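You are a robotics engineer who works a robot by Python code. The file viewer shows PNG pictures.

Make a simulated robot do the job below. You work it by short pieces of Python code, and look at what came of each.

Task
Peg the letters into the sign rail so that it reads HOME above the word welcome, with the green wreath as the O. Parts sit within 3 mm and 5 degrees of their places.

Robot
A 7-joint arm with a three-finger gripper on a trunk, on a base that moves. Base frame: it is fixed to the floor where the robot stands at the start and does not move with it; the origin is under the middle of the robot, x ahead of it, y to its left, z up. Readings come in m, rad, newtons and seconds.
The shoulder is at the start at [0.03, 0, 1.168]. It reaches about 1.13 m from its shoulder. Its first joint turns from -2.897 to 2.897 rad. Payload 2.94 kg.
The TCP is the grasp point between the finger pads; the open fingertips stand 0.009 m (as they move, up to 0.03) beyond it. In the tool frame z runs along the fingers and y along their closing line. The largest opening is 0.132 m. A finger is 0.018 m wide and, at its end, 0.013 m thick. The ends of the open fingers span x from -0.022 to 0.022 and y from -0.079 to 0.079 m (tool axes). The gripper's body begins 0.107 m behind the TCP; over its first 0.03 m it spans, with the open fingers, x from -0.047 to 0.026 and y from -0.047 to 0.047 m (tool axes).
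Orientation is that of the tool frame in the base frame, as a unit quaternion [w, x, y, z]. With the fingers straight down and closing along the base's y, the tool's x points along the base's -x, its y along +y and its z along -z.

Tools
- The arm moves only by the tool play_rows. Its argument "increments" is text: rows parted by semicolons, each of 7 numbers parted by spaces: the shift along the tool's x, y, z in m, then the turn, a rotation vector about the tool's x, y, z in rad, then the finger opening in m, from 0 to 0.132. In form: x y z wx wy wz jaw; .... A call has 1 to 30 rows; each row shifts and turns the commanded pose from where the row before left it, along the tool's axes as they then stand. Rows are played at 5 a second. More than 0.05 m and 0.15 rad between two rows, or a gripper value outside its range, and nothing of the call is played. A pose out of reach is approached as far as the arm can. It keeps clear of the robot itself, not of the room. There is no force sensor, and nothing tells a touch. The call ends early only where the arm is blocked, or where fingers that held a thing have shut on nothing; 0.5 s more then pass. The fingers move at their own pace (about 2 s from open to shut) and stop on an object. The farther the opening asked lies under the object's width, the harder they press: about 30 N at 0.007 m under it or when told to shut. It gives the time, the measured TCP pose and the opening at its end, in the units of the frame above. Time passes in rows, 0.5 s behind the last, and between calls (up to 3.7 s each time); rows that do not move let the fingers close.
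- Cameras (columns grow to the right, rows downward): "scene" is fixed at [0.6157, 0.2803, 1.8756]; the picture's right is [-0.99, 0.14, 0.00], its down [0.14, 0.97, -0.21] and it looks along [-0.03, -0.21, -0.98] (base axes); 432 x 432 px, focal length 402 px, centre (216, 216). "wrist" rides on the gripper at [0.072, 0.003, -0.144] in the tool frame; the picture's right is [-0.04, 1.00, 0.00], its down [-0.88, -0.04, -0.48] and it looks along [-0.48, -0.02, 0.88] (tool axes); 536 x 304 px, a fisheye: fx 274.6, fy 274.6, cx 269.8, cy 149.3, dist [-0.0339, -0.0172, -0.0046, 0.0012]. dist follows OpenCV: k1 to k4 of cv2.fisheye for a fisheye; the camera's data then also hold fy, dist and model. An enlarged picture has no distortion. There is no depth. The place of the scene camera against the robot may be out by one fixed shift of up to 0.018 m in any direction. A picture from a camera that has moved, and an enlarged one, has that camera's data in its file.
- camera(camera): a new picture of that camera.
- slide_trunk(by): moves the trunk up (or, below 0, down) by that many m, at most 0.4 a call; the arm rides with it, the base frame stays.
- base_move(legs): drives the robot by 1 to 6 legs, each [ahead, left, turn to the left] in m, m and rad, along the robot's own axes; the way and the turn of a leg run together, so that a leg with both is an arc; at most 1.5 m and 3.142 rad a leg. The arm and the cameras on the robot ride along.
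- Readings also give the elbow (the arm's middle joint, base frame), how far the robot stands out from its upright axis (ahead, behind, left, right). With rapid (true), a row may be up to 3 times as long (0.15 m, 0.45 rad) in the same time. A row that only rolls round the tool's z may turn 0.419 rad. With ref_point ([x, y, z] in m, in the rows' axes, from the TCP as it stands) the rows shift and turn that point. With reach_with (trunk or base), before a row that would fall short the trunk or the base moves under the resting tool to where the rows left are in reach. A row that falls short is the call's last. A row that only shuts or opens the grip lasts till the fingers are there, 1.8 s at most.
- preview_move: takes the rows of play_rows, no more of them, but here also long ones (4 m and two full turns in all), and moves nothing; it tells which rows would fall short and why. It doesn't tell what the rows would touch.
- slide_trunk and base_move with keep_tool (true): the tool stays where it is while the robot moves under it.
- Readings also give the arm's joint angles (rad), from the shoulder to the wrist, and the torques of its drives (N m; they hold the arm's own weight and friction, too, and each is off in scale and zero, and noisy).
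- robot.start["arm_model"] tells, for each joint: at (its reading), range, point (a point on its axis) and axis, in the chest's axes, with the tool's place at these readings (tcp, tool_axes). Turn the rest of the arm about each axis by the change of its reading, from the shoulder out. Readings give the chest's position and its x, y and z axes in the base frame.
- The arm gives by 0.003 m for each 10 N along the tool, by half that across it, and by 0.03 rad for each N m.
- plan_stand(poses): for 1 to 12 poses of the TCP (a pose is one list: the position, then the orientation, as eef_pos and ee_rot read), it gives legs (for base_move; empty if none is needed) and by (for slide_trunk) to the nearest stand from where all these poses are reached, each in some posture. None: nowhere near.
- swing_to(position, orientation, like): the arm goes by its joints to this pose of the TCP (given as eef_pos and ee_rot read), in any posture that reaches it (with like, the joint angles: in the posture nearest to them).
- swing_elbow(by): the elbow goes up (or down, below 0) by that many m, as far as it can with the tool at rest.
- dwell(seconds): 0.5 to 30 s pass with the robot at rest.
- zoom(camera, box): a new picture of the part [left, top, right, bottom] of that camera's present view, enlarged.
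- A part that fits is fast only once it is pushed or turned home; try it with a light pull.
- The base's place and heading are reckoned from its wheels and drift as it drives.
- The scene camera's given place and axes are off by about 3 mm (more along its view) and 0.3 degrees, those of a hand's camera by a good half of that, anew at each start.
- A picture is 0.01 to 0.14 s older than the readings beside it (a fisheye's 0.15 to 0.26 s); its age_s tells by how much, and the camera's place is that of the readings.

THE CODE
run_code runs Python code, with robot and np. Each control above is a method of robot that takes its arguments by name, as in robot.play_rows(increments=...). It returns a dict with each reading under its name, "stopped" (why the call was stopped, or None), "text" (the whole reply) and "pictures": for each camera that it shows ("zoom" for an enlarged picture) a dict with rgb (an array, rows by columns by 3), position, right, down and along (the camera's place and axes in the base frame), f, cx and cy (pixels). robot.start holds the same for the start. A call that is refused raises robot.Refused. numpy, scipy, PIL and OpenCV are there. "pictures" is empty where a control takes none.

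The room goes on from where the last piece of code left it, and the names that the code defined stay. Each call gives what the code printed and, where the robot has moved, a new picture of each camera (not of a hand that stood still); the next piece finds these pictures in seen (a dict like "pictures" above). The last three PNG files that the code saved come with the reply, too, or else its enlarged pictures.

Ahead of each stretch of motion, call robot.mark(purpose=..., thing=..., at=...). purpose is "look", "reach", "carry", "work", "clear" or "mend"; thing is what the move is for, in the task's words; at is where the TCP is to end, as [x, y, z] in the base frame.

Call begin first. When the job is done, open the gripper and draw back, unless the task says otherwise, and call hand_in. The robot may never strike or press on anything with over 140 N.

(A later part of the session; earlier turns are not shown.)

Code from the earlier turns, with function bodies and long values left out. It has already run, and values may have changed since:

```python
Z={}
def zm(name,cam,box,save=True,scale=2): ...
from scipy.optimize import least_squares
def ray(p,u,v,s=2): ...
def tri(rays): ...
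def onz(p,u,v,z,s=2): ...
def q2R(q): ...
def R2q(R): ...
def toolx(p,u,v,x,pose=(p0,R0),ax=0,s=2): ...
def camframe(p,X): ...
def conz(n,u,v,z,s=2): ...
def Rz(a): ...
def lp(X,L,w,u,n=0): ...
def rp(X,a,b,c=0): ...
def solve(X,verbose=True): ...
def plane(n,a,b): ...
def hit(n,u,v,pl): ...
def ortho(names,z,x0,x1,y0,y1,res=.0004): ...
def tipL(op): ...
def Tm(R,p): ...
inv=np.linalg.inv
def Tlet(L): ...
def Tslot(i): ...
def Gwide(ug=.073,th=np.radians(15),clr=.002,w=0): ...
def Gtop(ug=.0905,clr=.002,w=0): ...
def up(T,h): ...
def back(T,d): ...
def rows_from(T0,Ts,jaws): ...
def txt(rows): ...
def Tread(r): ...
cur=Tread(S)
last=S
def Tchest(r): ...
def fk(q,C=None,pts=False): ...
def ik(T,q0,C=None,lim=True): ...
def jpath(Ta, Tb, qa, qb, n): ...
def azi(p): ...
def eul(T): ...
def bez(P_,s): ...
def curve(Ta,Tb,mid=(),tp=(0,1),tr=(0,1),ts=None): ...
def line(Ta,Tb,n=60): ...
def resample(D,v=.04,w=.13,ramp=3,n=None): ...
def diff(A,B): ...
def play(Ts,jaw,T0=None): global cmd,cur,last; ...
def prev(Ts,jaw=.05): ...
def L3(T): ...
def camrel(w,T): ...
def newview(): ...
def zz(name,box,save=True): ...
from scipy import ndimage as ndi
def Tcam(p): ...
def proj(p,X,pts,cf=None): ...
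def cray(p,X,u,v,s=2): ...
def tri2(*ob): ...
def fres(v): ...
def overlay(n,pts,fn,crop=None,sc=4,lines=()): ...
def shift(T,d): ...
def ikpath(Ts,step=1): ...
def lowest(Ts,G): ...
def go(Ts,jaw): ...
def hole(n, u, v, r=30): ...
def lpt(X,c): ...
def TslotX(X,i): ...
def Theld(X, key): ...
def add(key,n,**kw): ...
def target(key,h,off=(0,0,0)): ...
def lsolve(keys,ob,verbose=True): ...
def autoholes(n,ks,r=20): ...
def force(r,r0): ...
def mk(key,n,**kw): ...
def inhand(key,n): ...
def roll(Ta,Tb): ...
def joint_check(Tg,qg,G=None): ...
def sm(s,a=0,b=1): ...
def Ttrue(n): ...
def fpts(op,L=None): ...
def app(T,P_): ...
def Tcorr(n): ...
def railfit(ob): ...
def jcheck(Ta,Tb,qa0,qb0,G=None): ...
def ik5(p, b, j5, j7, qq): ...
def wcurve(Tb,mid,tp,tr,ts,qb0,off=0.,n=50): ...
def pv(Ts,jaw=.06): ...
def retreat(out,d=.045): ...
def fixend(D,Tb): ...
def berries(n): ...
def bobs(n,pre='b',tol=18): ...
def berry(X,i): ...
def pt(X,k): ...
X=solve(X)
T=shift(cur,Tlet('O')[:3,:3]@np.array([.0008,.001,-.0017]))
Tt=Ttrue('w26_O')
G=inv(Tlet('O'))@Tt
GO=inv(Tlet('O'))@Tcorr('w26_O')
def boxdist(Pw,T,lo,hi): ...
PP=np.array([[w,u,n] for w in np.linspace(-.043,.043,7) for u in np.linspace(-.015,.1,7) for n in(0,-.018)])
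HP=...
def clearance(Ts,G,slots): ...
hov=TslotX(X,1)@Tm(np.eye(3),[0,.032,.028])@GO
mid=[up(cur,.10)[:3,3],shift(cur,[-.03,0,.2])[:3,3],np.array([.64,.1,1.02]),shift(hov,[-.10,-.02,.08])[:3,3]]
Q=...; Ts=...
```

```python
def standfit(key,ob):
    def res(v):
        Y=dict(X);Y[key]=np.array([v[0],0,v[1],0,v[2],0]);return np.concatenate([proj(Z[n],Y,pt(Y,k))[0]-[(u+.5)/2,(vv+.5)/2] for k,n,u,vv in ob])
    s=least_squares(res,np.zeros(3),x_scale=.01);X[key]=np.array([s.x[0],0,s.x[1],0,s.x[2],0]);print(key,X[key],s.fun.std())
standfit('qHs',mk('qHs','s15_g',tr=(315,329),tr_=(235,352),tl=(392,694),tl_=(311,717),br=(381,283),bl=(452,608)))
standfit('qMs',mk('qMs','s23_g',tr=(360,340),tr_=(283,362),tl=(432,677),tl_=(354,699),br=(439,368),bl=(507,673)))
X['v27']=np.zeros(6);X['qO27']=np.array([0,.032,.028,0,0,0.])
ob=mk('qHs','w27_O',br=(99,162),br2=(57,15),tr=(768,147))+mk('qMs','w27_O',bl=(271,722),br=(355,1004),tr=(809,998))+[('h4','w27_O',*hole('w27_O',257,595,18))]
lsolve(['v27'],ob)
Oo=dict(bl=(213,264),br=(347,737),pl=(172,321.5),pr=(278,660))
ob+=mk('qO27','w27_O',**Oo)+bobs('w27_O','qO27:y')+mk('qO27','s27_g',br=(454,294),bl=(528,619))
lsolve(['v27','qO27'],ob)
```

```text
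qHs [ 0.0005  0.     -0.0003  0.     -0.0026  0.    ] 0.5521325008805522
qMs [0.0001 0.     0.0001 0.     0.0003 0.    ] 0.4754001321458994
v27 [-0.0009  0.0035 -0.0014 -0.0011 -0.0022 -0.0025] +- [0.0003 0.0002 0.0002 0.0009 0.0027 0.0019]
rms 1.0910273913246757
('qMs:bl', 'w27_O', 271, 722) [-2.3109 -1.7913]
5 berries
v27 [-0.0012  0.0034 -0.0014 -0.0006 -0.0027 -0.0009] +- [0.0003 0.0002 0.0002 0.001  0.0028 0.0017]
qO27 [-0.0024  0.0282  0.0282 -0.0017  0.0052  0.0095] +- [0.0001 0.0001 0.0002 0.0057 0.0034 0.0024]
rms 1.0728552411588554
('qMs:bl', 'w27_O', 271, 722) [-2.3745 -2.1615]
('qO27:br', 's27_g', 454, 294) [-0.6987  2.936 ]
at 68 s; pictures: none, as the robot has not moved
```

```python
def berries(n):
    im=ndi.gaussian_filter(Z[n]['rgb'].astype(float),(.7,.7,0));d=im[...,0]-im[...,1];m=(d>20)
    lab,k=ndi.label(m);out=[]
    for i,sl in enumerate(ndi.find_objects(lab),1):
        if not(3<sl[0].stop-sl[0].start<40 and 3<sl[1].stop-sl[1].start<40): continue
        mm=lab==i;ring=ndi.binary_dilation(mm,iterations=5)&~ndi.binary_dilation(mm,iterations=3)
        if (d[ring]<-8).mean()>.97:
            c=ndi.center_of_mass(mm);out.append((c[1]+.5,c[0]+.5))
    return np.array(out)
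ob=[o for o in ob if ':y' not in o[0]]+bobs('w27_O','qO27:y');lsolve(['v27','qO27'],ob)
T=target('qO27',.0195);Tm_=target('qO27',.027,(0,0,.012));print(diff(T,cur))
L_=line(cur,T);D=[Tm(L_[i][:3,:3],bez([cur[:3,3],Tm_[:3,3],T[:3,3]],i/60)) for i in range(61)]
r=go(resample(D,v=.01,ramp=2)+[T],.0122);free=last
newview();zz('w28_O',[110,40,320,240]);zz('w28_p',[95,75,195,190]);zz('s28_g',[120,283,200,363])
```

```text
9 berries
v27 [-0.0011  0.0034 -0.0014 -0.0007 -0.0027 -0.001 ] +- [0.0003 0.0002 0.0002 0.0009 0.0028 0.0017]
qO27 [-0.0024  0.0282  0.0282 -0.0014  0.0056  0.0097] +- [0.0001 0.0001 0.0002 0.0046 0.0029 0.0015]
rms 0.966762723327178
('qMs:bl', 'w27_O', 271, 722) [-2.3791 -2.1344]
('qO27:br', 's27_g', 454, 294) [-0.6766  3.0127]
[28.21 -0.13 -8.73  0.56 -0.02 -0.32]
6 every row is in reach
time: 69.9
eef_pos: [0.7597, 0.3185, 0.899]
ee_rot: [0.474, 0.469, 0.53, 0.525]
opening: 0.0184
joint angles: [-0.559, 0.541, 1.33, 0.801, 0.49, -1.155, 1.347]
joint torques: [-1.52, -32.87, -21.39, -9.04, -0.46, -2.2, 0.03]
elbow: [0.2989, 0.1666, 1.2531]
joints allow a turn about the tool's z of: [1.745, -4.363]
trunk travel left (down, up): [-0.232, 0.308]
robot x, y, heading: [-0.0008, 0.0009, -0.001]
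stands out: [0.791, 0.27, 0.396, 0.27]
chest position: [0.0062, 0.0047, 1.1669]
chest axes: [[1.0, 0.0, -0.0049], [0.0, 1.0, -0.0035], [0.0049, 0.0035, 1.0]]
stopped None | read-cmd mm/deg [-0.21 -0.07 -2.37  0.24  0.06 -0.15]
w28_O (536, 536, 3) 580.4 421.3 295.4
w28_p (536, 536, 3) 1046.1 826.1 349.5
s28_g (432, 432, 3) 2172.5 518.4 -361.8
at 70 s; pictures: scene, wrist, w28_O.png, w28_p.png, s28_g.png
```

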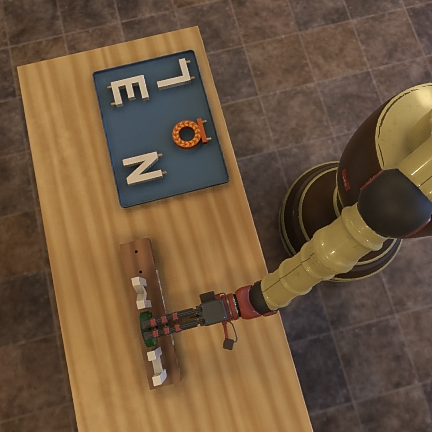

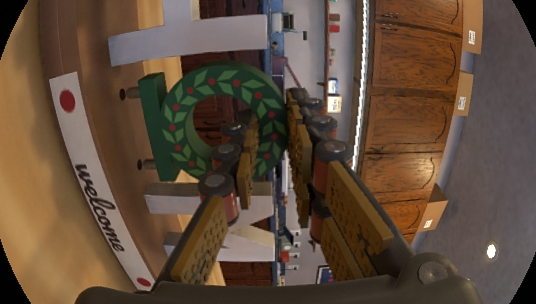

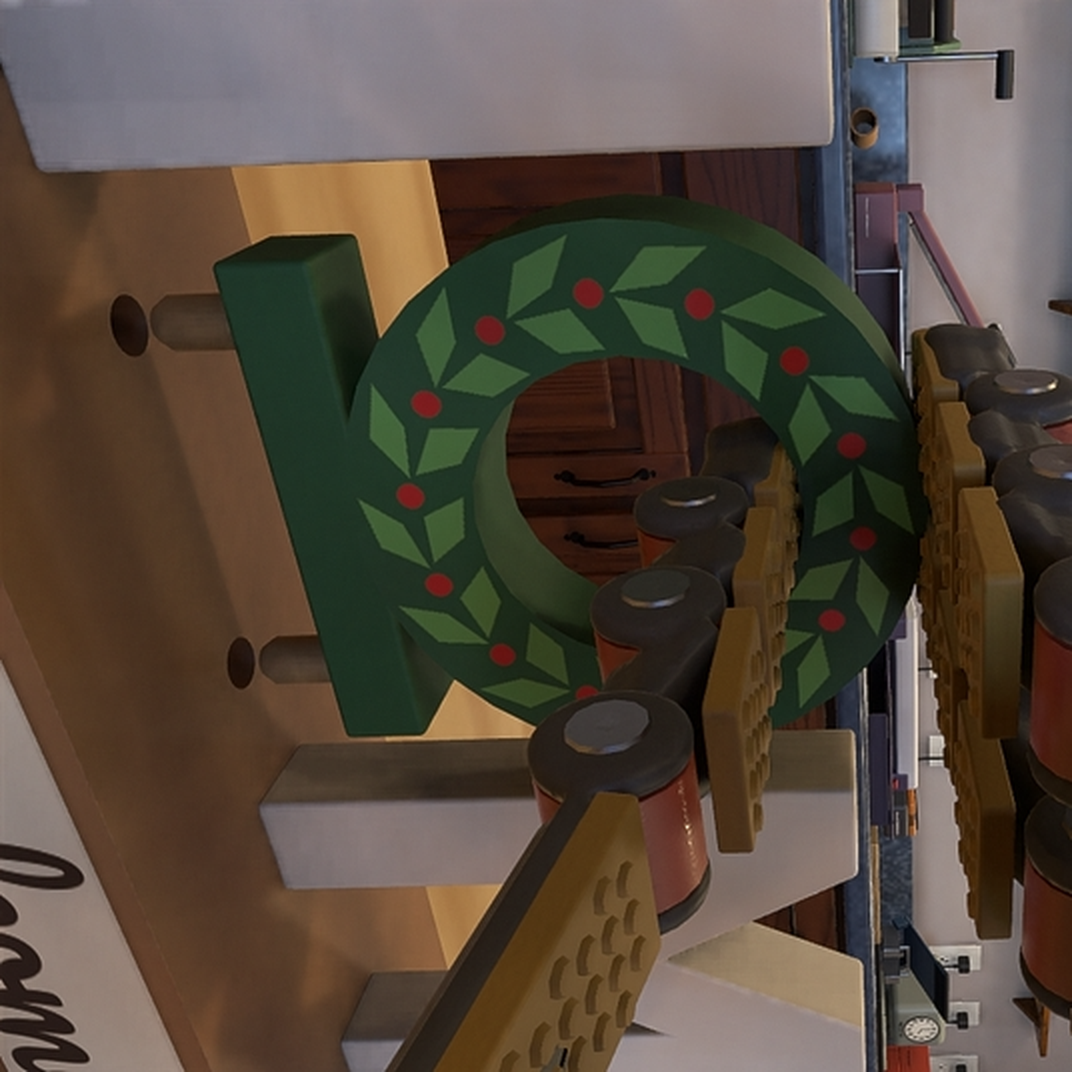

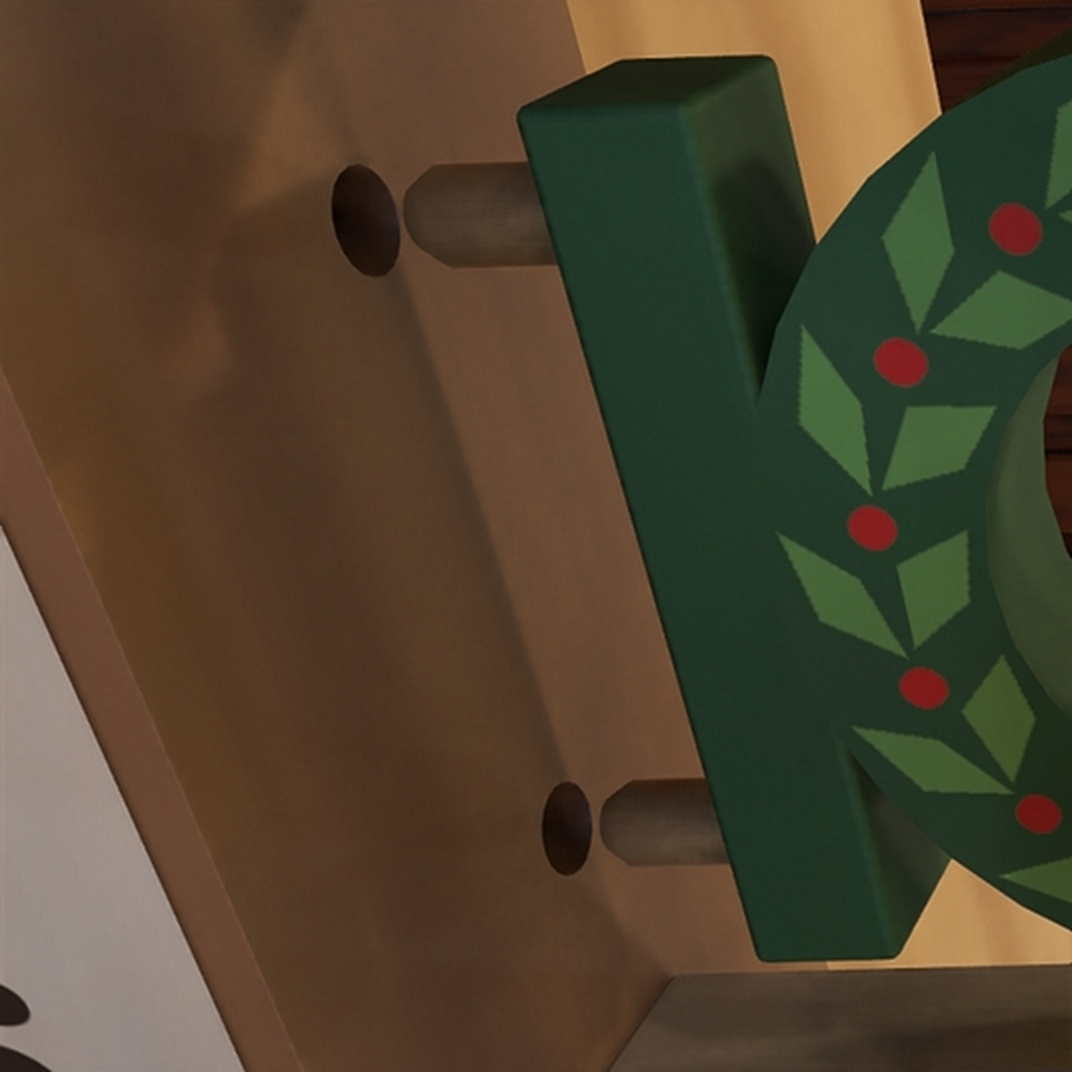

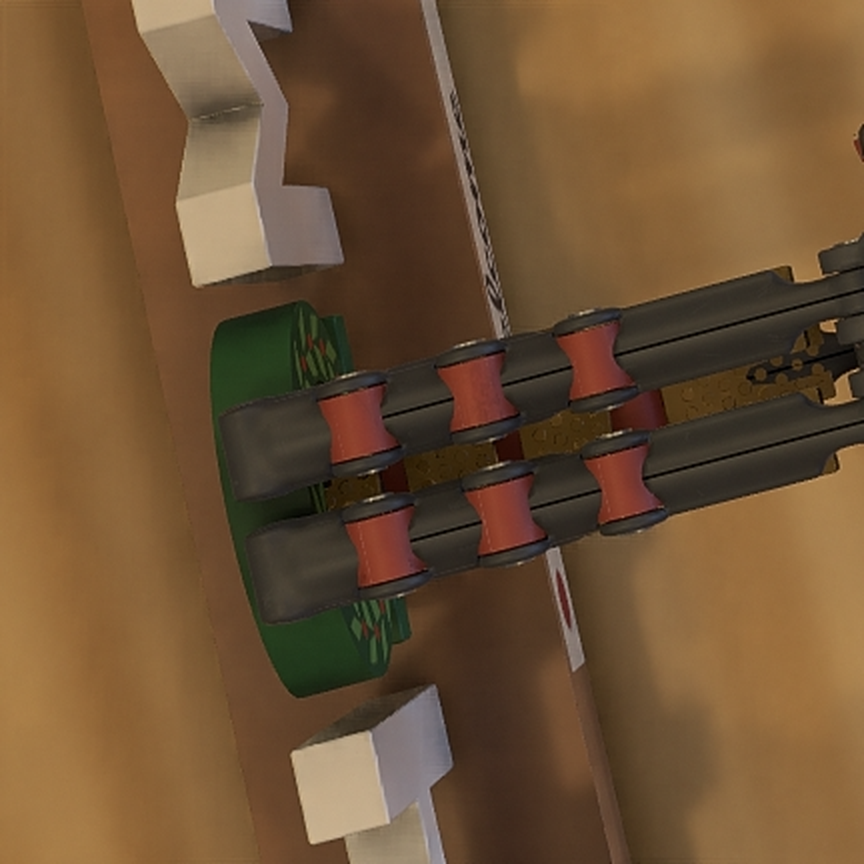

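```python
X['v28']=X['v27'].copy();X['qO28']=np.array([0,.019,0,0,0,0.])
ob=mk('qHs','w28_O',br=(39,173),tr=(833,145))+mk('qMs','w28_O',bl=(259,806),tl=(856,791))+[('h3','w28_p',366,220.5),('h4','w28_p',566.5,828.5)]
Op=dict(bl=(515,109),br=(759,963),pl=(441,216),pr=(631.5,823.5))
ob+=mk('qO28','w28_p',**Op)+mk('qO28','s28_g',br=(343,315),bl=(411,637))
lsolve(['v28','qO28'],ob);ob+=bobs('w28_O','qO28:y');lsolve(['v28','qO28'],ob)
assert np.abs(X['qO28'][[0,2]]).max()<.0012
Ta=target('qO28',.016);Tb=target('qO28',-.0025)
robot.mark(purpose='work',thing='green wreath',at=L3(Tb))
r=play(line(cur,Ta,2)[1:]+resample(line(Ta,Tb),v=.003,ramp=1)+[Tb],.0122);print('force on the hand',force(last,free))
newview();zz('w29_O',[110,40,320,240]);zz('w29_p',[95,75,195,190]);zz('s29_g',[120,283,200,363])
```

```text
v28 [ 0.0015  0.0021 -0.0029 -0.002  -0.0009 -0.0044] +- [0.0003 0.0001 0.0001 0.001  0.0027 0.0025]
qO28 [-0.0002  0.0181 -0.0001 -0.0211  0.0052 -0.0044] +- [0.0001 0.0001 0.0002 0.0063 0.0034 0.0023]
rms 1.552696952342247
('qMs:bl', 'w28_O', 259, 806) [-4.3465 -0.8275]
('qO28:br', 's28_g', 343, 315) [-3.4799  2.3184]
9 berries
v28 [ 0.0012  0.0021 -0.0029 -0.0019 -0.0015 -0.0027] +- [0.0003 0.0001 0.0001 0.001  0.0029 0.0023]
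qO28 [-0.      0.0179 -0.0006 -0.0069  0.0037 -0.0028] +- [0.0001 0.0001 0.0002 0.004  0.0029 0.0015]
rms 1.393794008691665
('qMs:bl', 'w28_O', 259, 806) [-4.4774 -0.9086]
('h3', 'w28_p', 366, 220.5) [ 2.3308 -0.3728]
('qO28:bl', 'w28_p', 515, 109) [-2.4555  1.2493]
('qO28:br', 's28_g', 343, 315) [-4.2075  1.9903]
time: 72.2
eef_pos: [0.7579, 0.3207, 0.8802]
ee_rot: [0.474, 0.468, 0.529, 0.526]
opening: 0.0184
joint angles: [-0.559, 0.6, 1.319, 0.768, 0.487, -1.173, 1.356]
joint torques: [-0.39, -29.96, -19.47, -7.69, -0.01, -1.3, -0.01]
elbow: [0.3039, 0.17, 1.2351]
joints allow a turn about the tool's z of: [1.745, -4.363]
trunk travel left (down, up): [-0.232, 0.308]
robot x, y, heading: [-0.0008, 0.0009, -0.001]
stands out: [0.79, 0.27, 0.397, 0.27]
chest position: [0.0058, 0.0047, 1.1669]
chest axes: [[1.0, 0.0001, -0.0046], [-0.0001, 1.0, -0.0035], [0.0046, 0.0035, 1.0]]
stopped None | read-cmd mm/deg [-0.51  2.01  1.79  0.18  0.24  0.27]
force on the hand [-1.6  0.9  3.7]
w29_O (536, 536, 3) 580.4 421.3 295.4
w29_p (536, 536, 3) 1046.1 826.1 349.5
s29_g (432, 432, 3) 2172.5 518.4 -361.8
at 72 s; pictures: scene, wrist, w29_O.png, w29_p.png, s29_g.png
```

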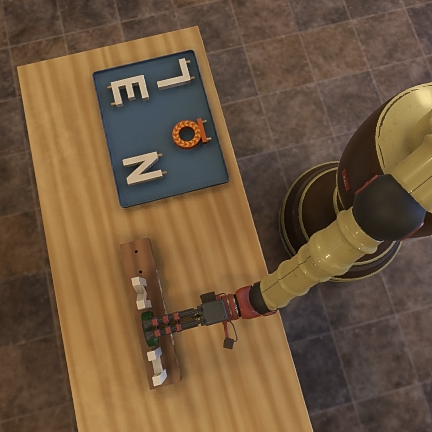

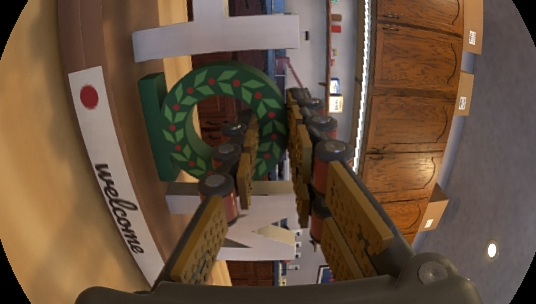

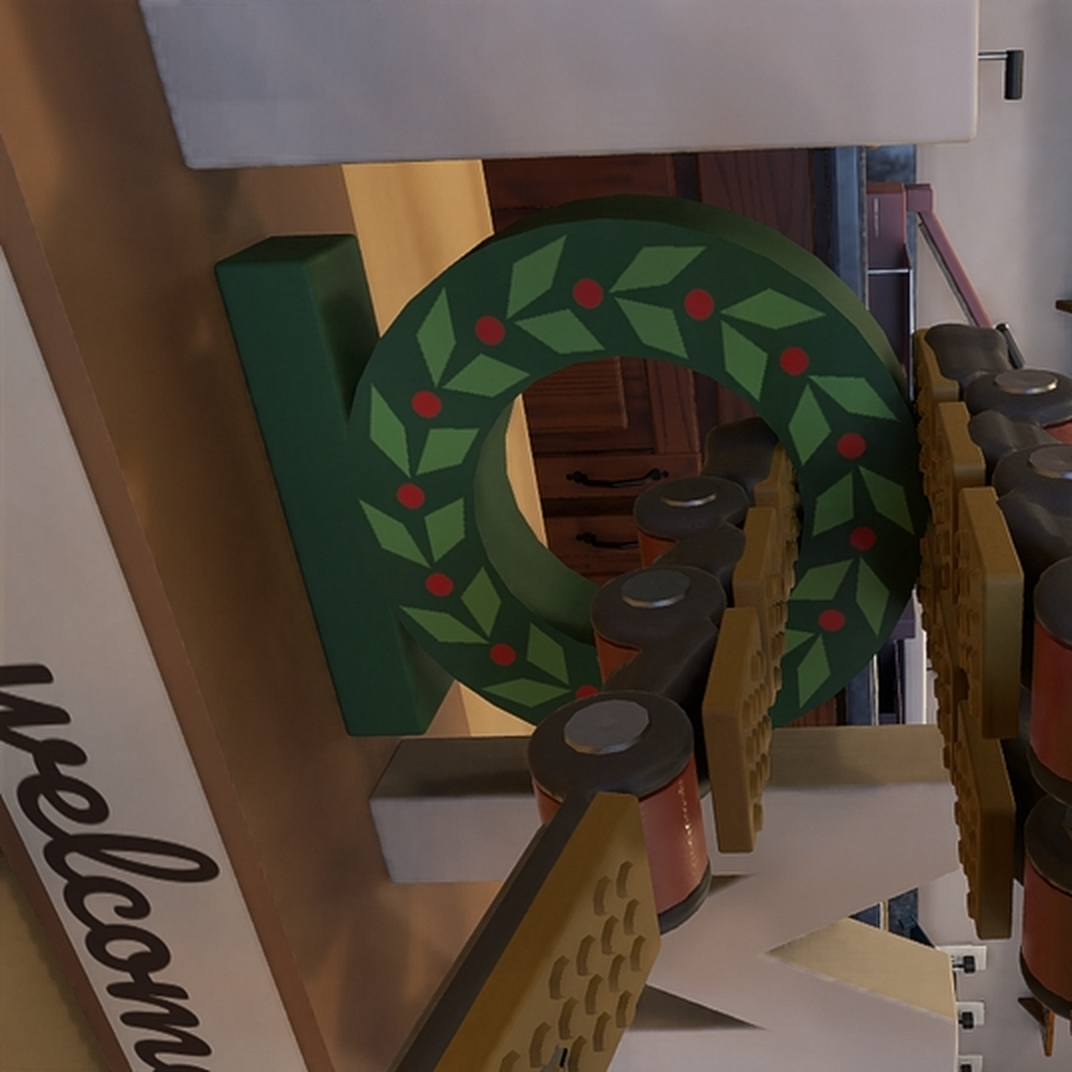

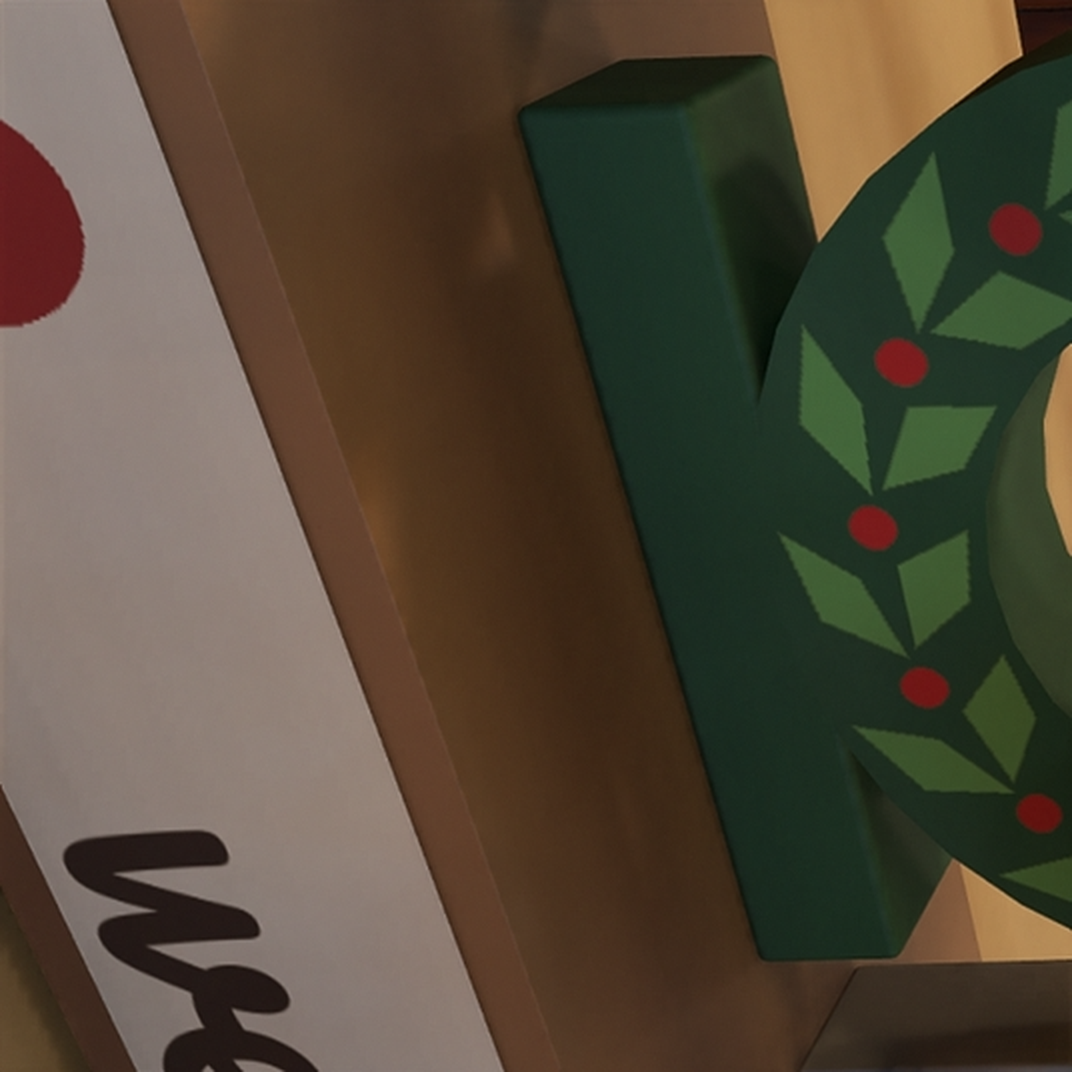

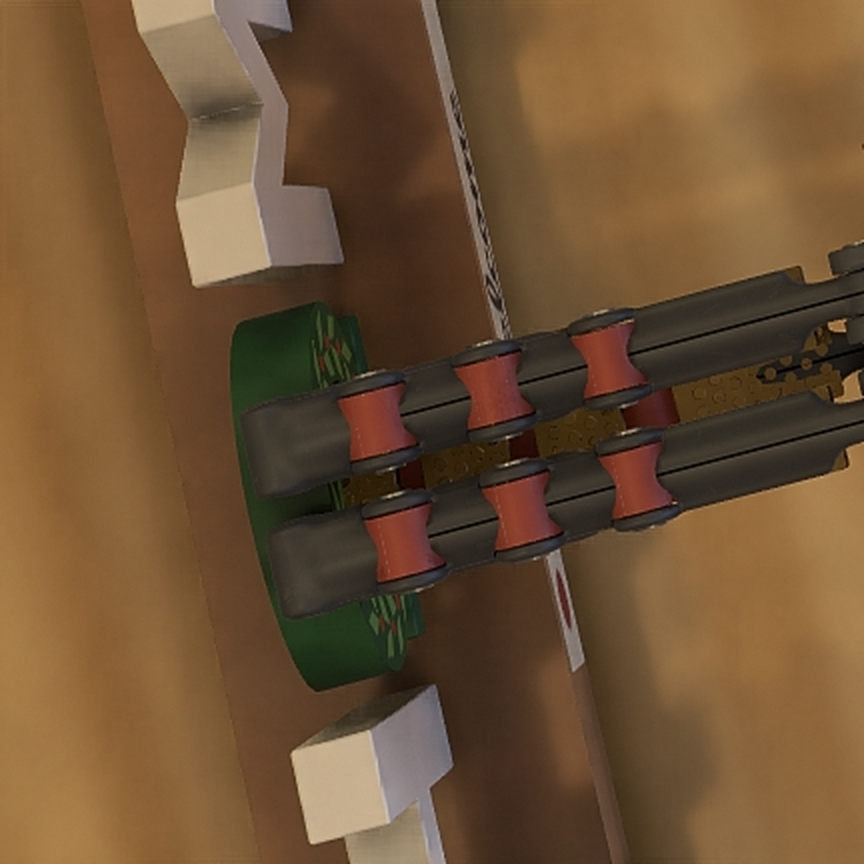

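```python
T=shift(cur,[0,0,-.007]);U_=shift(cur,[0,0,.0055])
r=play(line(cur,T,2)[1:]+[T,T]+line(T,U_,3)[1:]+[U_],.0122);print('force on the hand',force(last,free))
newview();zz('w30_O',[110,40,320,240]);zz('s30_g',[120,283,200,363])
```

```text
time: 74.3
eef_pos: [0.7584, 0.3211, 0.8849]
ee_rot: [0.475, 0.467, 0.53, 0.525]
opening: 0.0184
joint angles: [-0.562, 0.585, 1.321, 0.778, 0.492, -1.169, 1.349]
joint torques: [-2.63, -33.42, -21.45, -8.9, -0.52, -2.24, 0.12]
elbow: [0.3045, 0.1721, 1.2419]
joints allow a turn about the tool's z of: [1.745, -4.363]
trunk travel left (down, up): [-0.232, 0.308]
robot x, y, heading: [-0.0008, 0.0009, -0.001]
stands out: [0.79, 0.27, 0.398, 0.27]
chest position: [0.006, 0.0042, 1.1667]
chest axes: [[1.0, 0.0, -0.0052], [0.0, 1.0, -0.0035], [0.0052, 0.0035, 1.0]]
stopped None | read-cmd mm/deg [ 0.5   0.4  -0.8  -0.23 -0.01 -0.  ]
force on the hand [ 1.1 -0.4 -0.4]
w30_O (536, 536, 3) 580.4 421.3 295.4
s30_g (432, 432, 3) 2172.5 518.4 -361.8
at 74 s; pictures: scene, wrist, w30_O.png, s30_g.png
```

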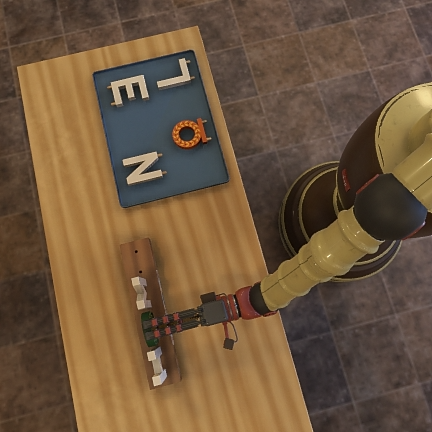

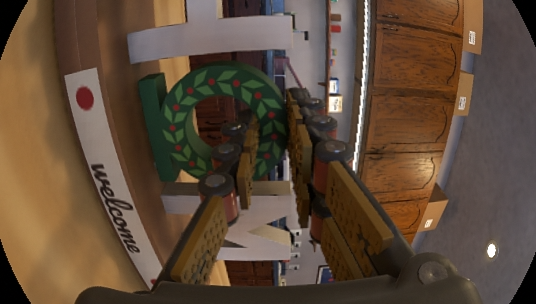

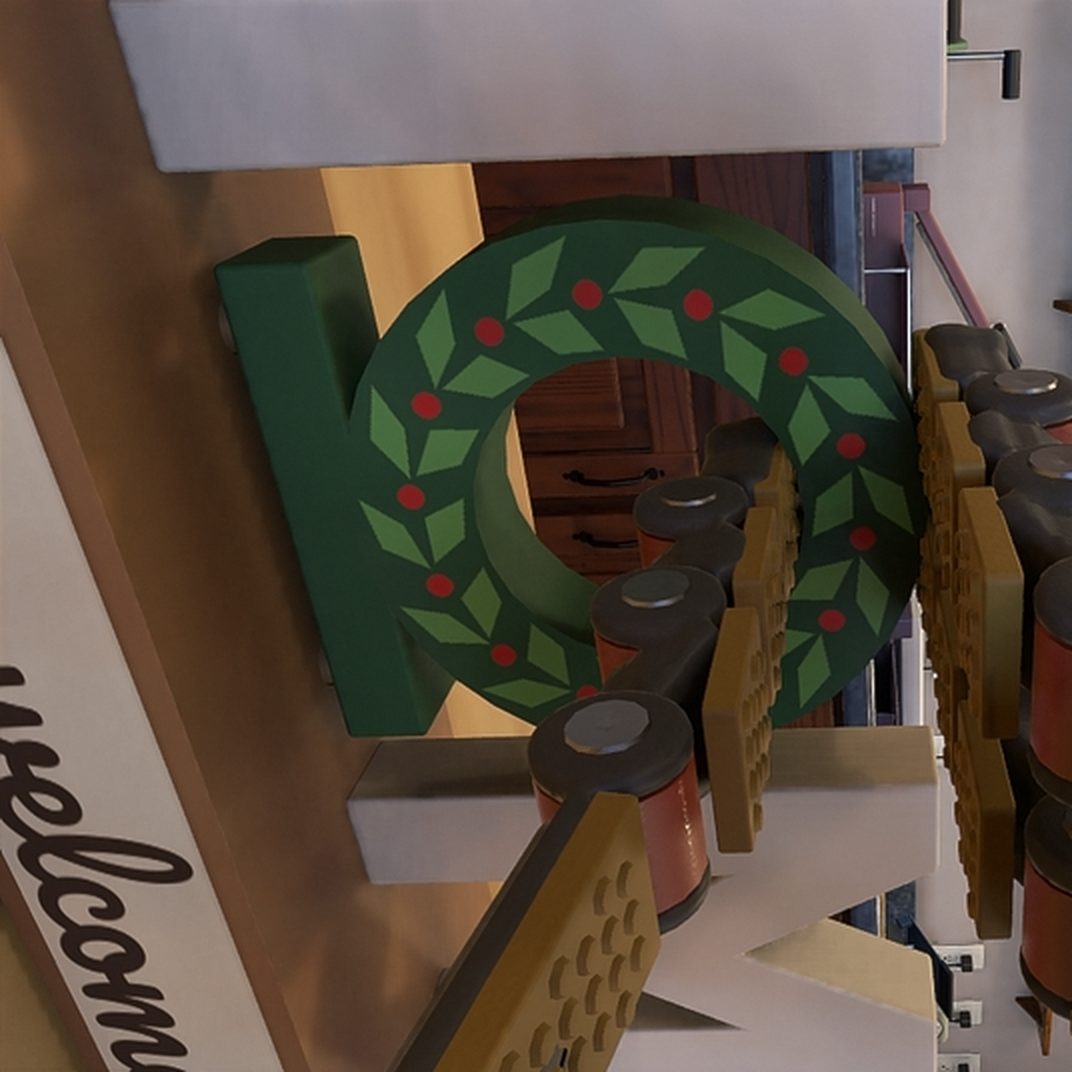

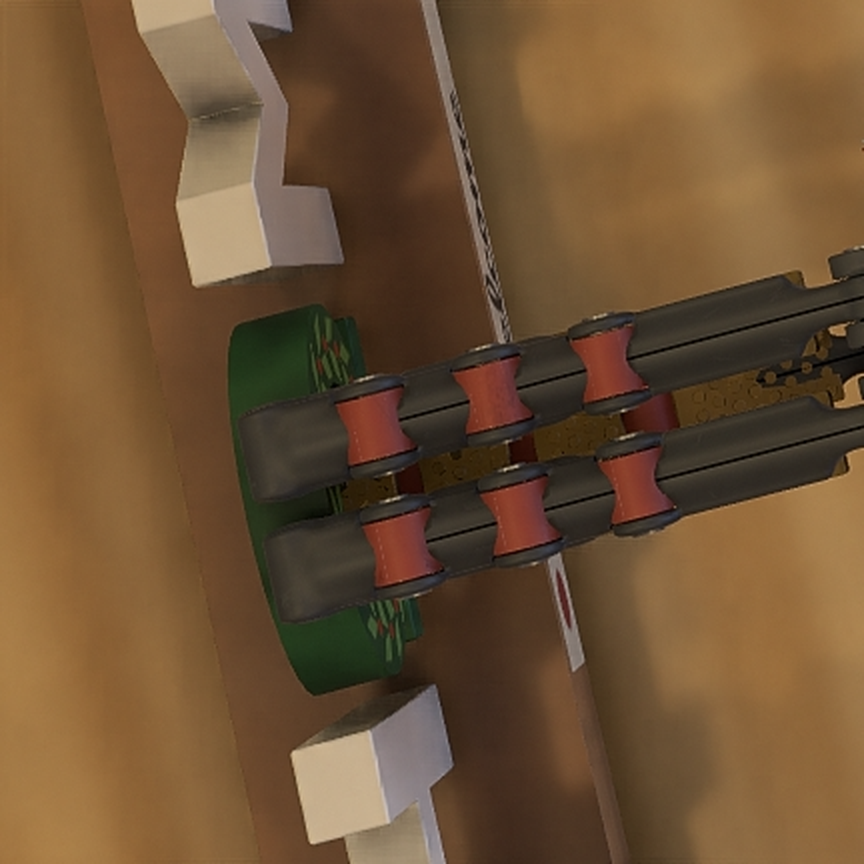

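```python
T=shift(cur,[0,0,-.0055]);r=play(line(cur,T,2)[1:],.0122);print('force on the hand',force(last,free))
out=shift(back(cur,.06),[0,-.002,.008])
robot.mark(purpose='clear',thing='green wreath',at=L3(out))
Ts=retreat(out,.05);r=play([cur]+Ts,.035)
newview();zz('w31_O',[110,40,320,240]);zz('s31_g',[120,283,200,363])
```

```text
time: 75.0
eef_pos: [0.7596, 0.3213, 0.8807]
ee_rot: [0.476, 0.467, 0.529, 0.525]
opening: 0.0184
joint angles: [-0.562, 0.6, 1.318, 0.77, 0.492, -1.175, 1.353]
joint torques: [-2.67, -31.44, -19.94, -7.35, -0.52, -1.39, 0.04]
elbow: [0.3023, 0.1715, 1.2381]
joints allow a turn about the tool's z of: [1.745, -4.363]
trunk travel left (down, up): [-0.232, 0.308]
robot x, y, heading: [-0.0008, 0.0009, -0.001]
stands out: [0.789, 0.27, 0.398, 0.27]
chest position: [0.0055, 0.0038, 1.1668]
chest axes: [[1.0, -0.0001, -0.0049], [0.0001, 1.0, -0.0032], [0.0049, 0.0032, 1.0]]
stopped None | read-cmd mm/deg [ 1.2   0.2   1.3   0.01 -0.12 -0.11]
force on the hand [ 0.7 -0.9  2.7]
time: 77.3
eef_pos: [0.6983, 0.3111, 0.8879]
ee_rot: [0.475, 0.467, 0.529, 0.525]
opening: 0.0346
joint angles: [-0.609, 0.457, 1.419, 0.899, 0.527, -1.258, 1.381]
joint torques: [-1.92, -29.45, -20.57, -8.22, -0.32, -2.24, -0.03]
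elbow: [0.2762, 0.1721, 1.2582]
joints allow a turn about the tool's z of: [1.571, -4.363]
trunk travel left (down, up): [-0.232, 0.308]
robot x, y, heading: [-0.0008, 0.0009, -0.001]
stands out: [0.73, 0.27, 0.388, 0.27]
chest position: [0.005, 0.0043, 1.1657]
chest axes: [[1.0, 0.0, -0.0042], [0.0, 1.0, -0.0033], [0.0042, 0.0033, 1.0]]
stopped None | read-cmd mm/deg [-1.67 -1.55 -0.54  0.05  0.06  0.06]
w31_O (536, 536, 3) 580.4 421.3 295.4
s31_g (432, 432, 3) 2172.5 518.4 -361.8
at 77 s; pictures: scene, wrist, w31_O.png, s31_g.png
```

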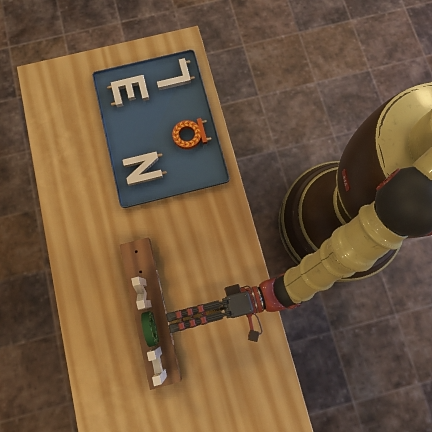

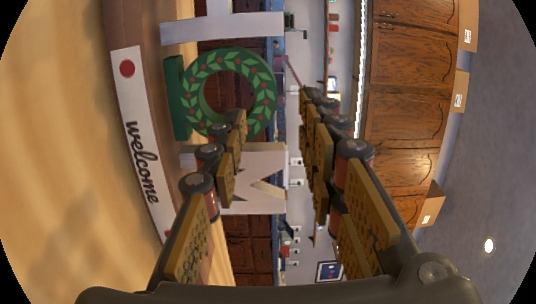

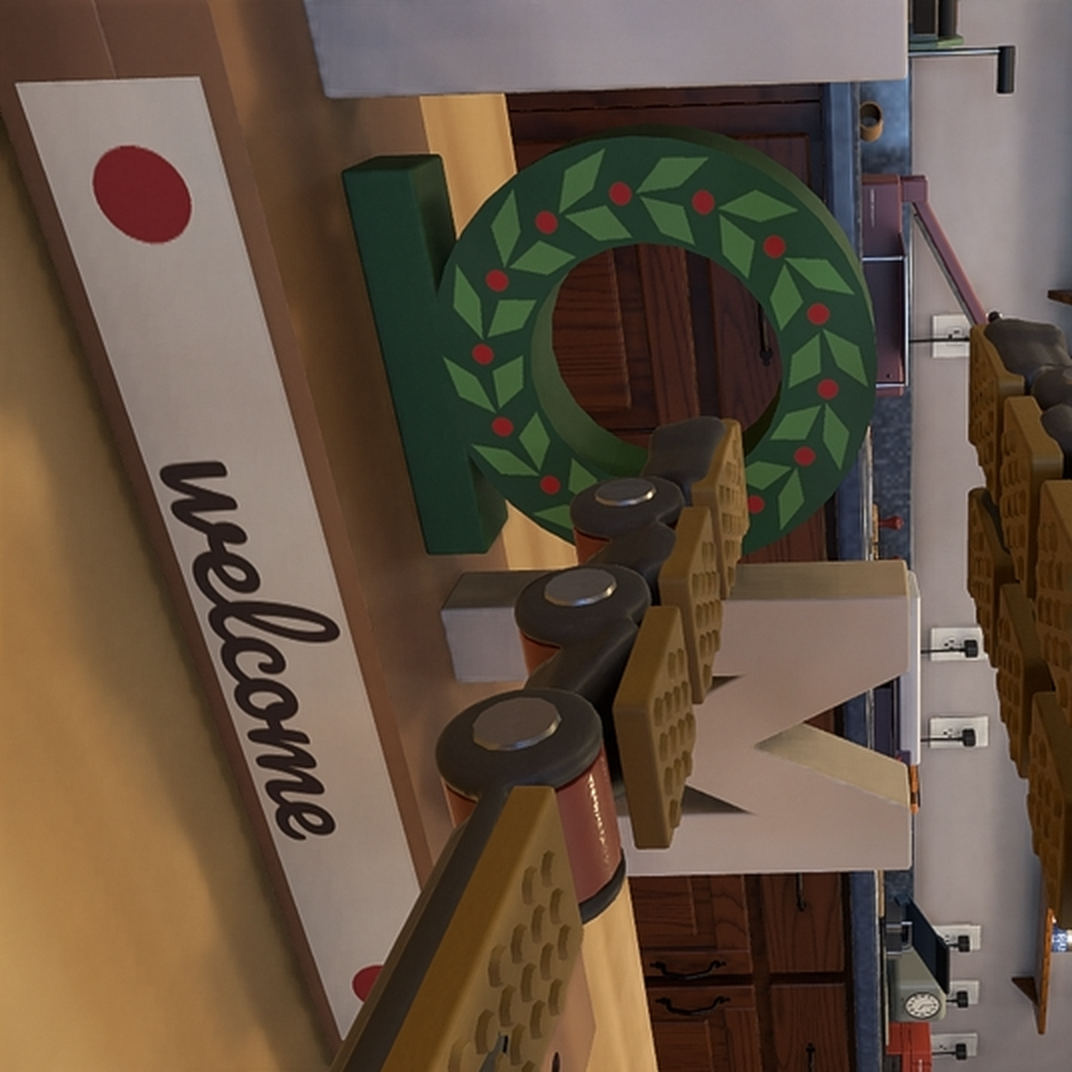

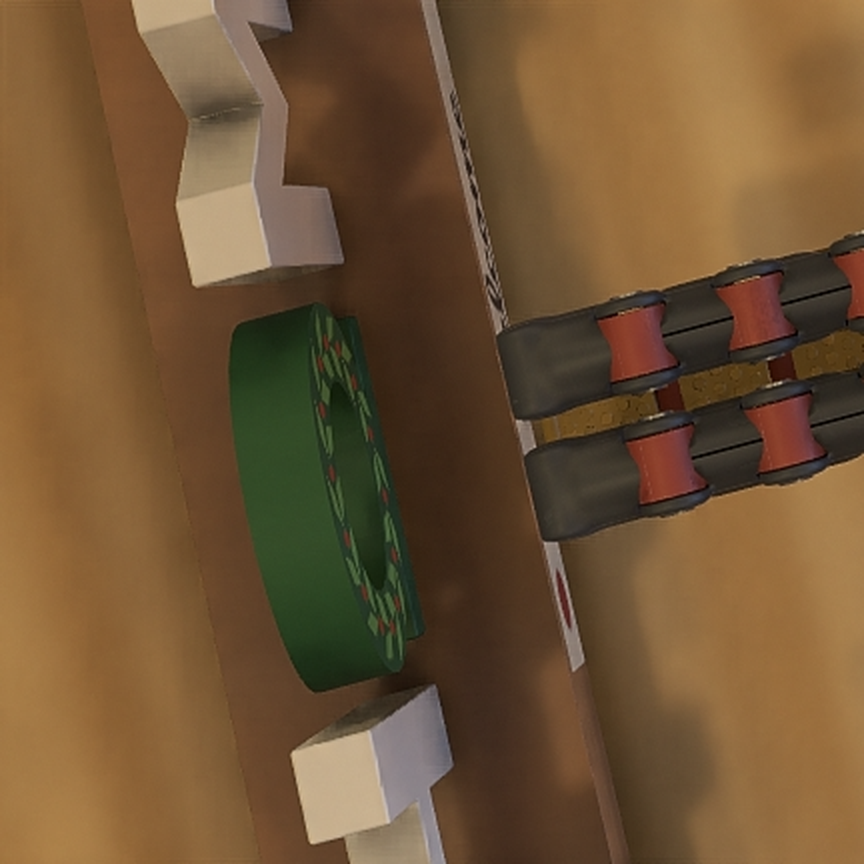

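```python
GEd=Tm(np.array([[1,0,0],[0,-1,0],[0,0,-1.]]),[.009,.0908,.0125])
gE=Tlet('E')@GEd;preE=back(gE,.042)
mid=[np.array([.63,.15,.94]),np.array([.66,-.12,.98]),up(gE,.16)[:3,3]+[-.005,.01,0]]
for off in(-.2,.2,0):
    D,Q=wcurve(preE,mid,(.05,.88),(.05,.9),(0,.3,.7,.95),np.array([.48,1.,.5,.6,0,1.,.97]),off);D=fixend(D,preE)
    Ts=resample(D,v=.047,w=.14,ramp=3);Ts.append(Ts[-1]);t=pv(Ts[:30],.027);print(off,len(Ts),t)
c=clearance(Ts,None,[0,1,2]);print(Q[::5],c.min(0));assert c.min()>.015
robot.mark(purpose='reach',thing='letter E',at=L3(gE))
r=go(Ts,.027)
newview();zz('w32_E',[215,40,425,240]);zz('s32_g',[95,45,185,135])
```

```text
-0.2 22 every row is in reach
0.2 21 every row is in reach
0 21 every row is in reach
[[-0.609   0.457   1.419   0.899   0.527  -1.258   1.381 ]
 [-0.4967  0.2707  1.4987  1.081   0.3904 -1.2921  1.4173]
 [-0.2957  0.0626  1.5016  1.3116  0.1366 -1.1801  1.454 ]
 [-0.1129 -0.0913  1.4041  1.498   0.     -0.9053  1.4239]
 [ 0.0264 -0.1364  1.2507  1.5597  0.     -0.5066  1.3322]
 [ 0.159  -0.0444  1.0865  1.4709  0.     -0.0622  1.2321]
 [ 0.2731  0.1615  0.922   1.2798  0.      0.3592  1.1348]
 [ 0.3631  0.4267  0.7554  1.0504  0.      0.717   1.0515]
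 [ 0.4282  0.6892  0.6016  0.8368  0.0022  0.9714  0.9922]
 [ 0.469   0.8698  0.5111  0.7001  0.0056  1.0591  0.9686]
 [ 0.4846  0.981   0.4796  0.6308  0.0062  1.0489  0.9683]] [0.0505 0.0569 0.0246]
21 every row is in reach
time: 84.4
eef_pos: [0.7337, -0.3633, 0.8334]
ee_rot: [0.002, 0.666, 0.746, 0.002]
opening: 0.0264
joint angles: [0.48, 0.956, 0.469, 0.689, 0.005, 1.014, 0.976]
joint torques: [-1.54, -41.4, -25.79, -11.77, 0.02, 0.21, 0.02]
elbow: [0.392, -0.1888, 1.2882]
joints allow a turn about the tool's z of: [1.92, -3.84]
trunk travel left (down, up): [-0.232, 0.308]
robot x, y, heading: [-0.0008, 0.0009, -0.001]
stands out: [0.795, 0.27, 0.27, 0.424]
chest position: [0.008, -0.0031, 1.1665]
chest axes: [[1.0, 0.0, -0.0062], [0.0, 1.0, 0.002], [0.0062, -0.002, 1.0]]
stopped None | read-cmd mm/deg [-2.03  0.85 -2.22  0.02 -0.32 -0.22]
w32_E (536, 536, 3) 586.4 126.5 295.4
s32_g (432, 432, 3) 1931.1 580.8 820.8
at 84 s; pictures: scene, wrist, w32_E.png, s32_g.png
```

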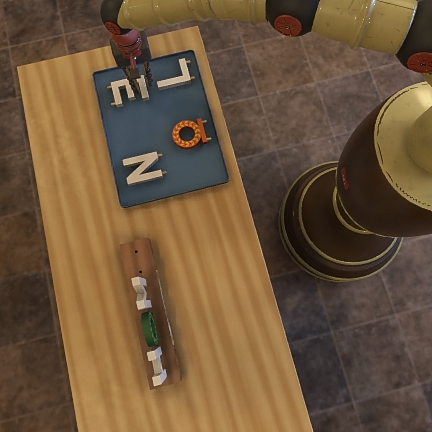

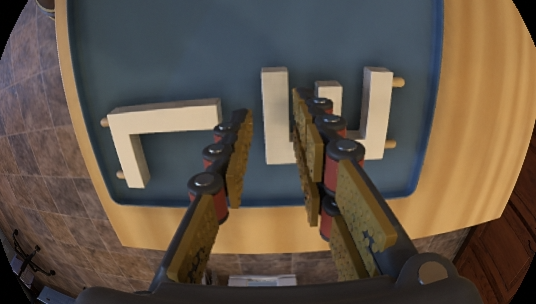

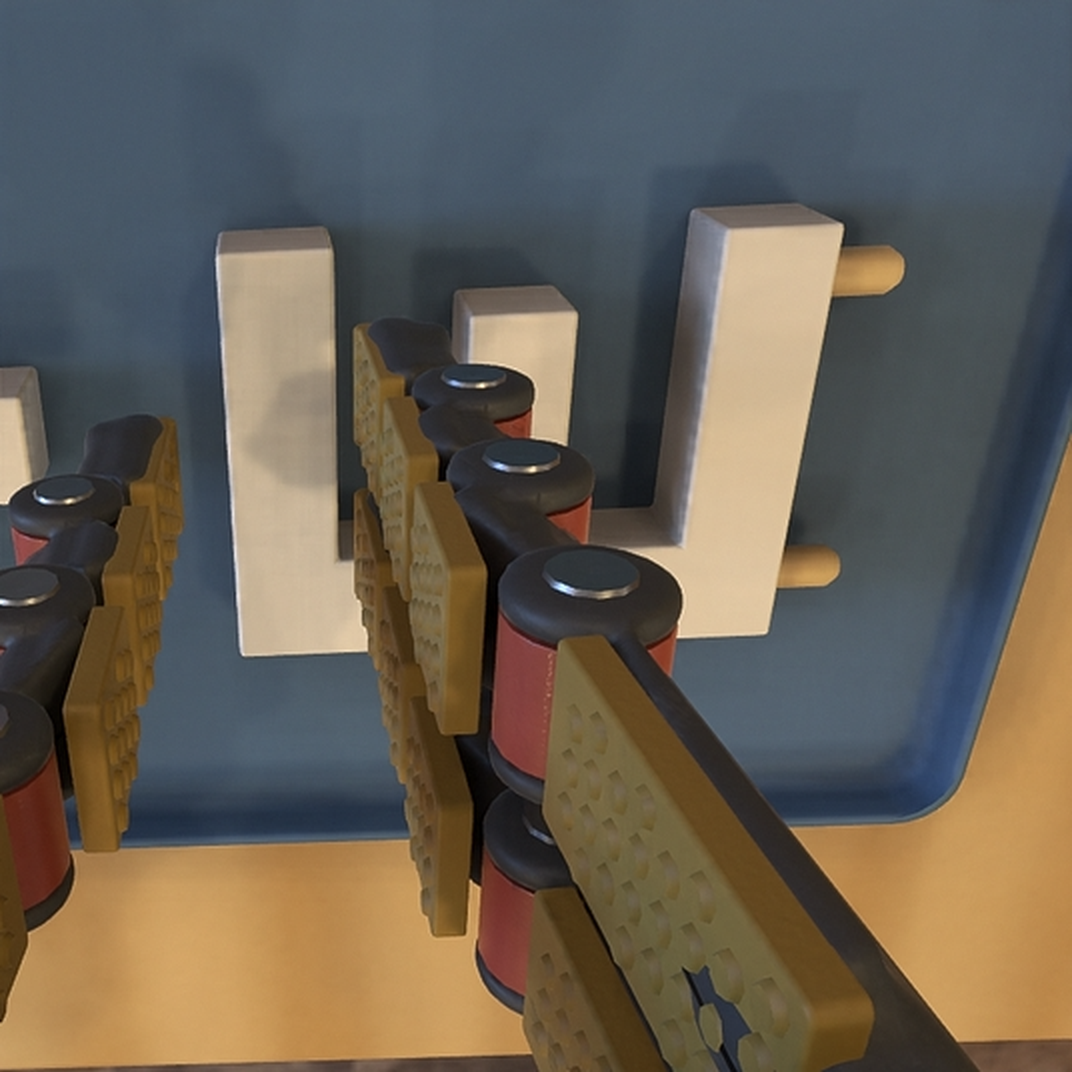

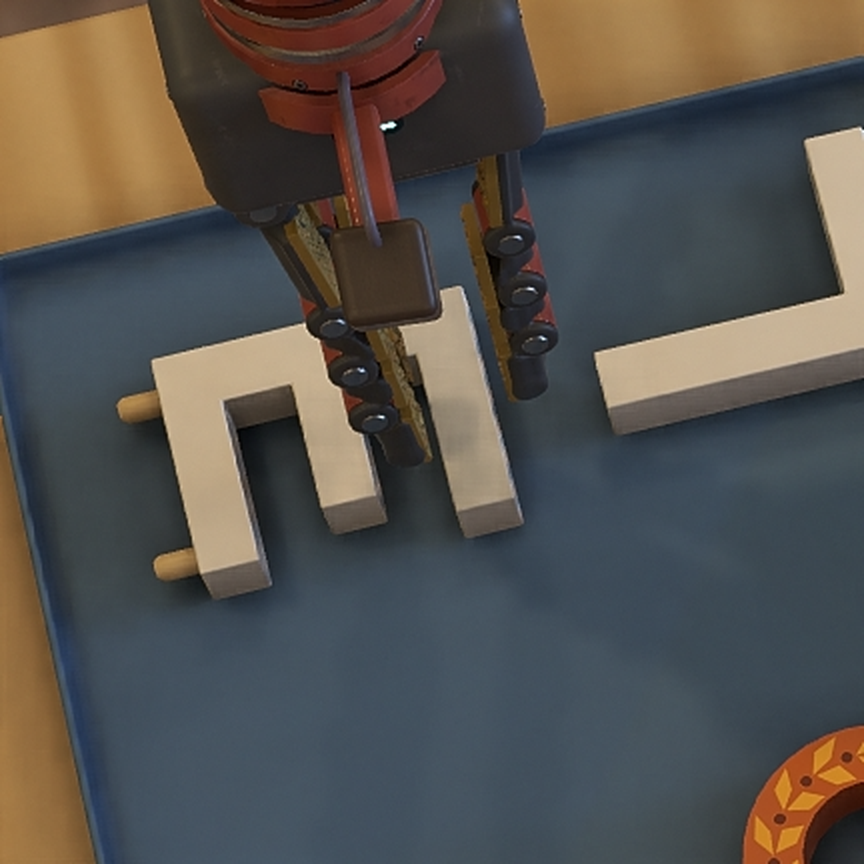

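```python
X['v32']=np.zeros(6)
ob=[('E_tr','w32_E',215,255),('E_br','w32_E',844,223),('E_bl','w32_E',768,633),('E_tl','w32_E',240,657),('E_pr','w32_E',888,269),('E_pl','w32_E',827,566)]
lsolve(['v32'],ob)
Tt=Ttrue('w32_E');G=inv(Tlet('E'))@Tt;print(G,app(G,fpts(.0264))[:6])
overlay('s32_g',app(Tt,fpts(.0264)),'o.png',[250,180,620,560],5)
```

```text
v32 [-0.0006 -0.0006 -0.0012 -0.0012  0.005  -0.0004] +- [0.0002 0.0002 0.0004 0.0032 0.0036 0.0015]
rms 1.1074150306954806
[[ 1.     -0.0049 -0.0012  0.0096]
 [-0.0049 -1.     -0.0005  0.0927]
 [-0.0012  0.0005 -1.      0.0482]
 [ 0.      0.      0.      1.    ]] [[ 0.0186  0.1065  0.0218]
 [ 0.0006  0.1066  0.0218]
 [ 0.0315  0.0786  0.0218]
 [ 0.0135  0.0787  0.0218]
 [ 0.0055  0.0788  0.0218]
 [-0.0125  0.0789  0.0218]]
at 84 s; pictures: o.png
```

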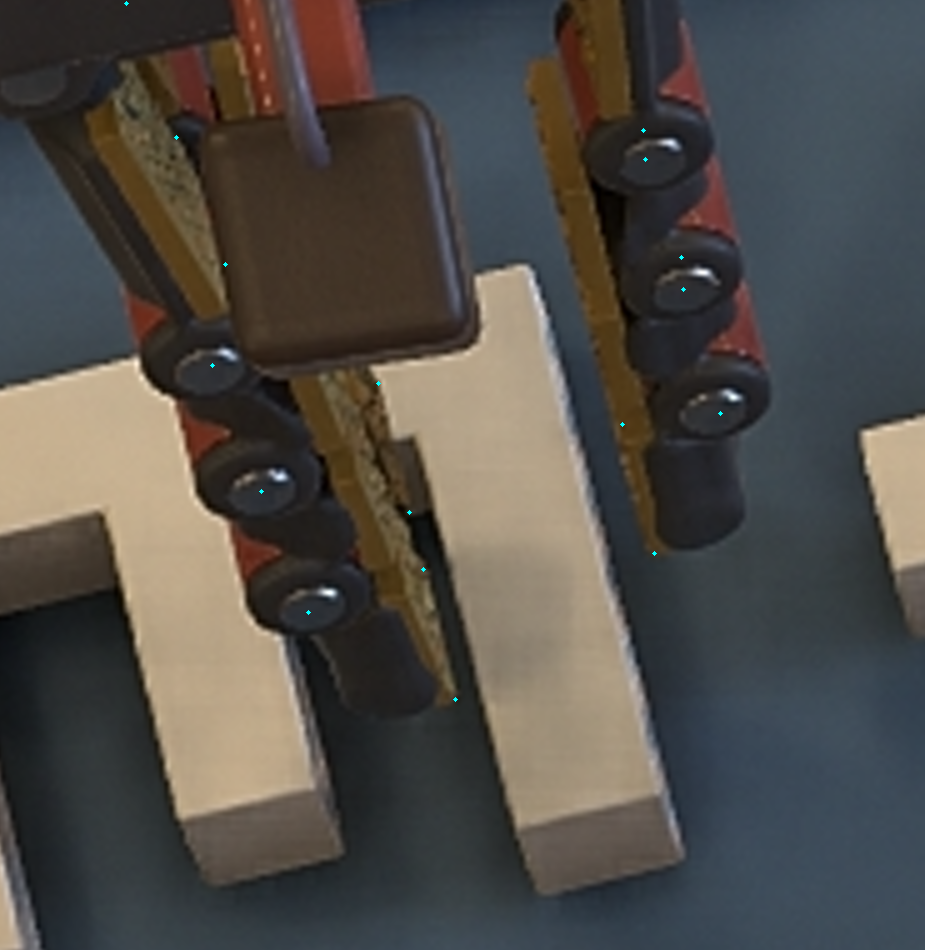

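```python
Gd=GEd.copy();Gd[:3,3]=[.009,.0902,.0112]
T=cur@inv(G)@Gd;print(diff(T,cur))
L_=line(cur,T);D=[Tm(L_[i][:3,:3],bez([cur[:3,3],up(T,.024)[:3,3],T[:3,3]],i/60)) for i in range(61)]
r=go(resample(D,v=.012,ramp=2)+[T],.027)
newview();zz('w33_E',[215,40,445,240]);zz('s33_g',[95,45,185,135])
```

```text
[  2.69  -0.2  -37.     0.07   0.04   0.28]
7 every row is in reach
time: 85.9
eef_pos: [0.7365, -0.3651, 0.7969]
ee_rot: [0.0, 0.666, 0.746, 0.002]
opening: 0.0264
joint angles: [0.478, 1.025, 0.463, 0.658, 0.005, 0.988, 0.976]
joint torques: [-2.26, -42.91, -25.21, -11.57, 0.08, 0.08, 0.06]
elbow: [0.3982, -0.1911, 1.2608]
joints allow a turn about the tool's z of: [1.92, -3.84]
trunk travel left (down, up): [-0.231, 0.309]
robot x, y, heading: [-0.0008, 0.0009, -0.001]
stands out: [0.798, 0.27, 0.27, 0.424]
chest position: [0.0084, -0.0034, 1.1664]
chest axes: [[1.0, 0.0, -0.0066], [0.0, 1.0, 0.0022], [0.0066, -0.0022, 1.0]]
stopped None | read-cmd mm/deg [ 0.11 -1.6   0.5   0.09  0.13 -0.28]
w33_E (536, 536, 3) 513.7 110.7 293.4
s33_g (432, 432, 3) 1931.1 580.8 820.8
at 86 s; pictures: scene, wrist, w33_E.png, s33_g.png
```

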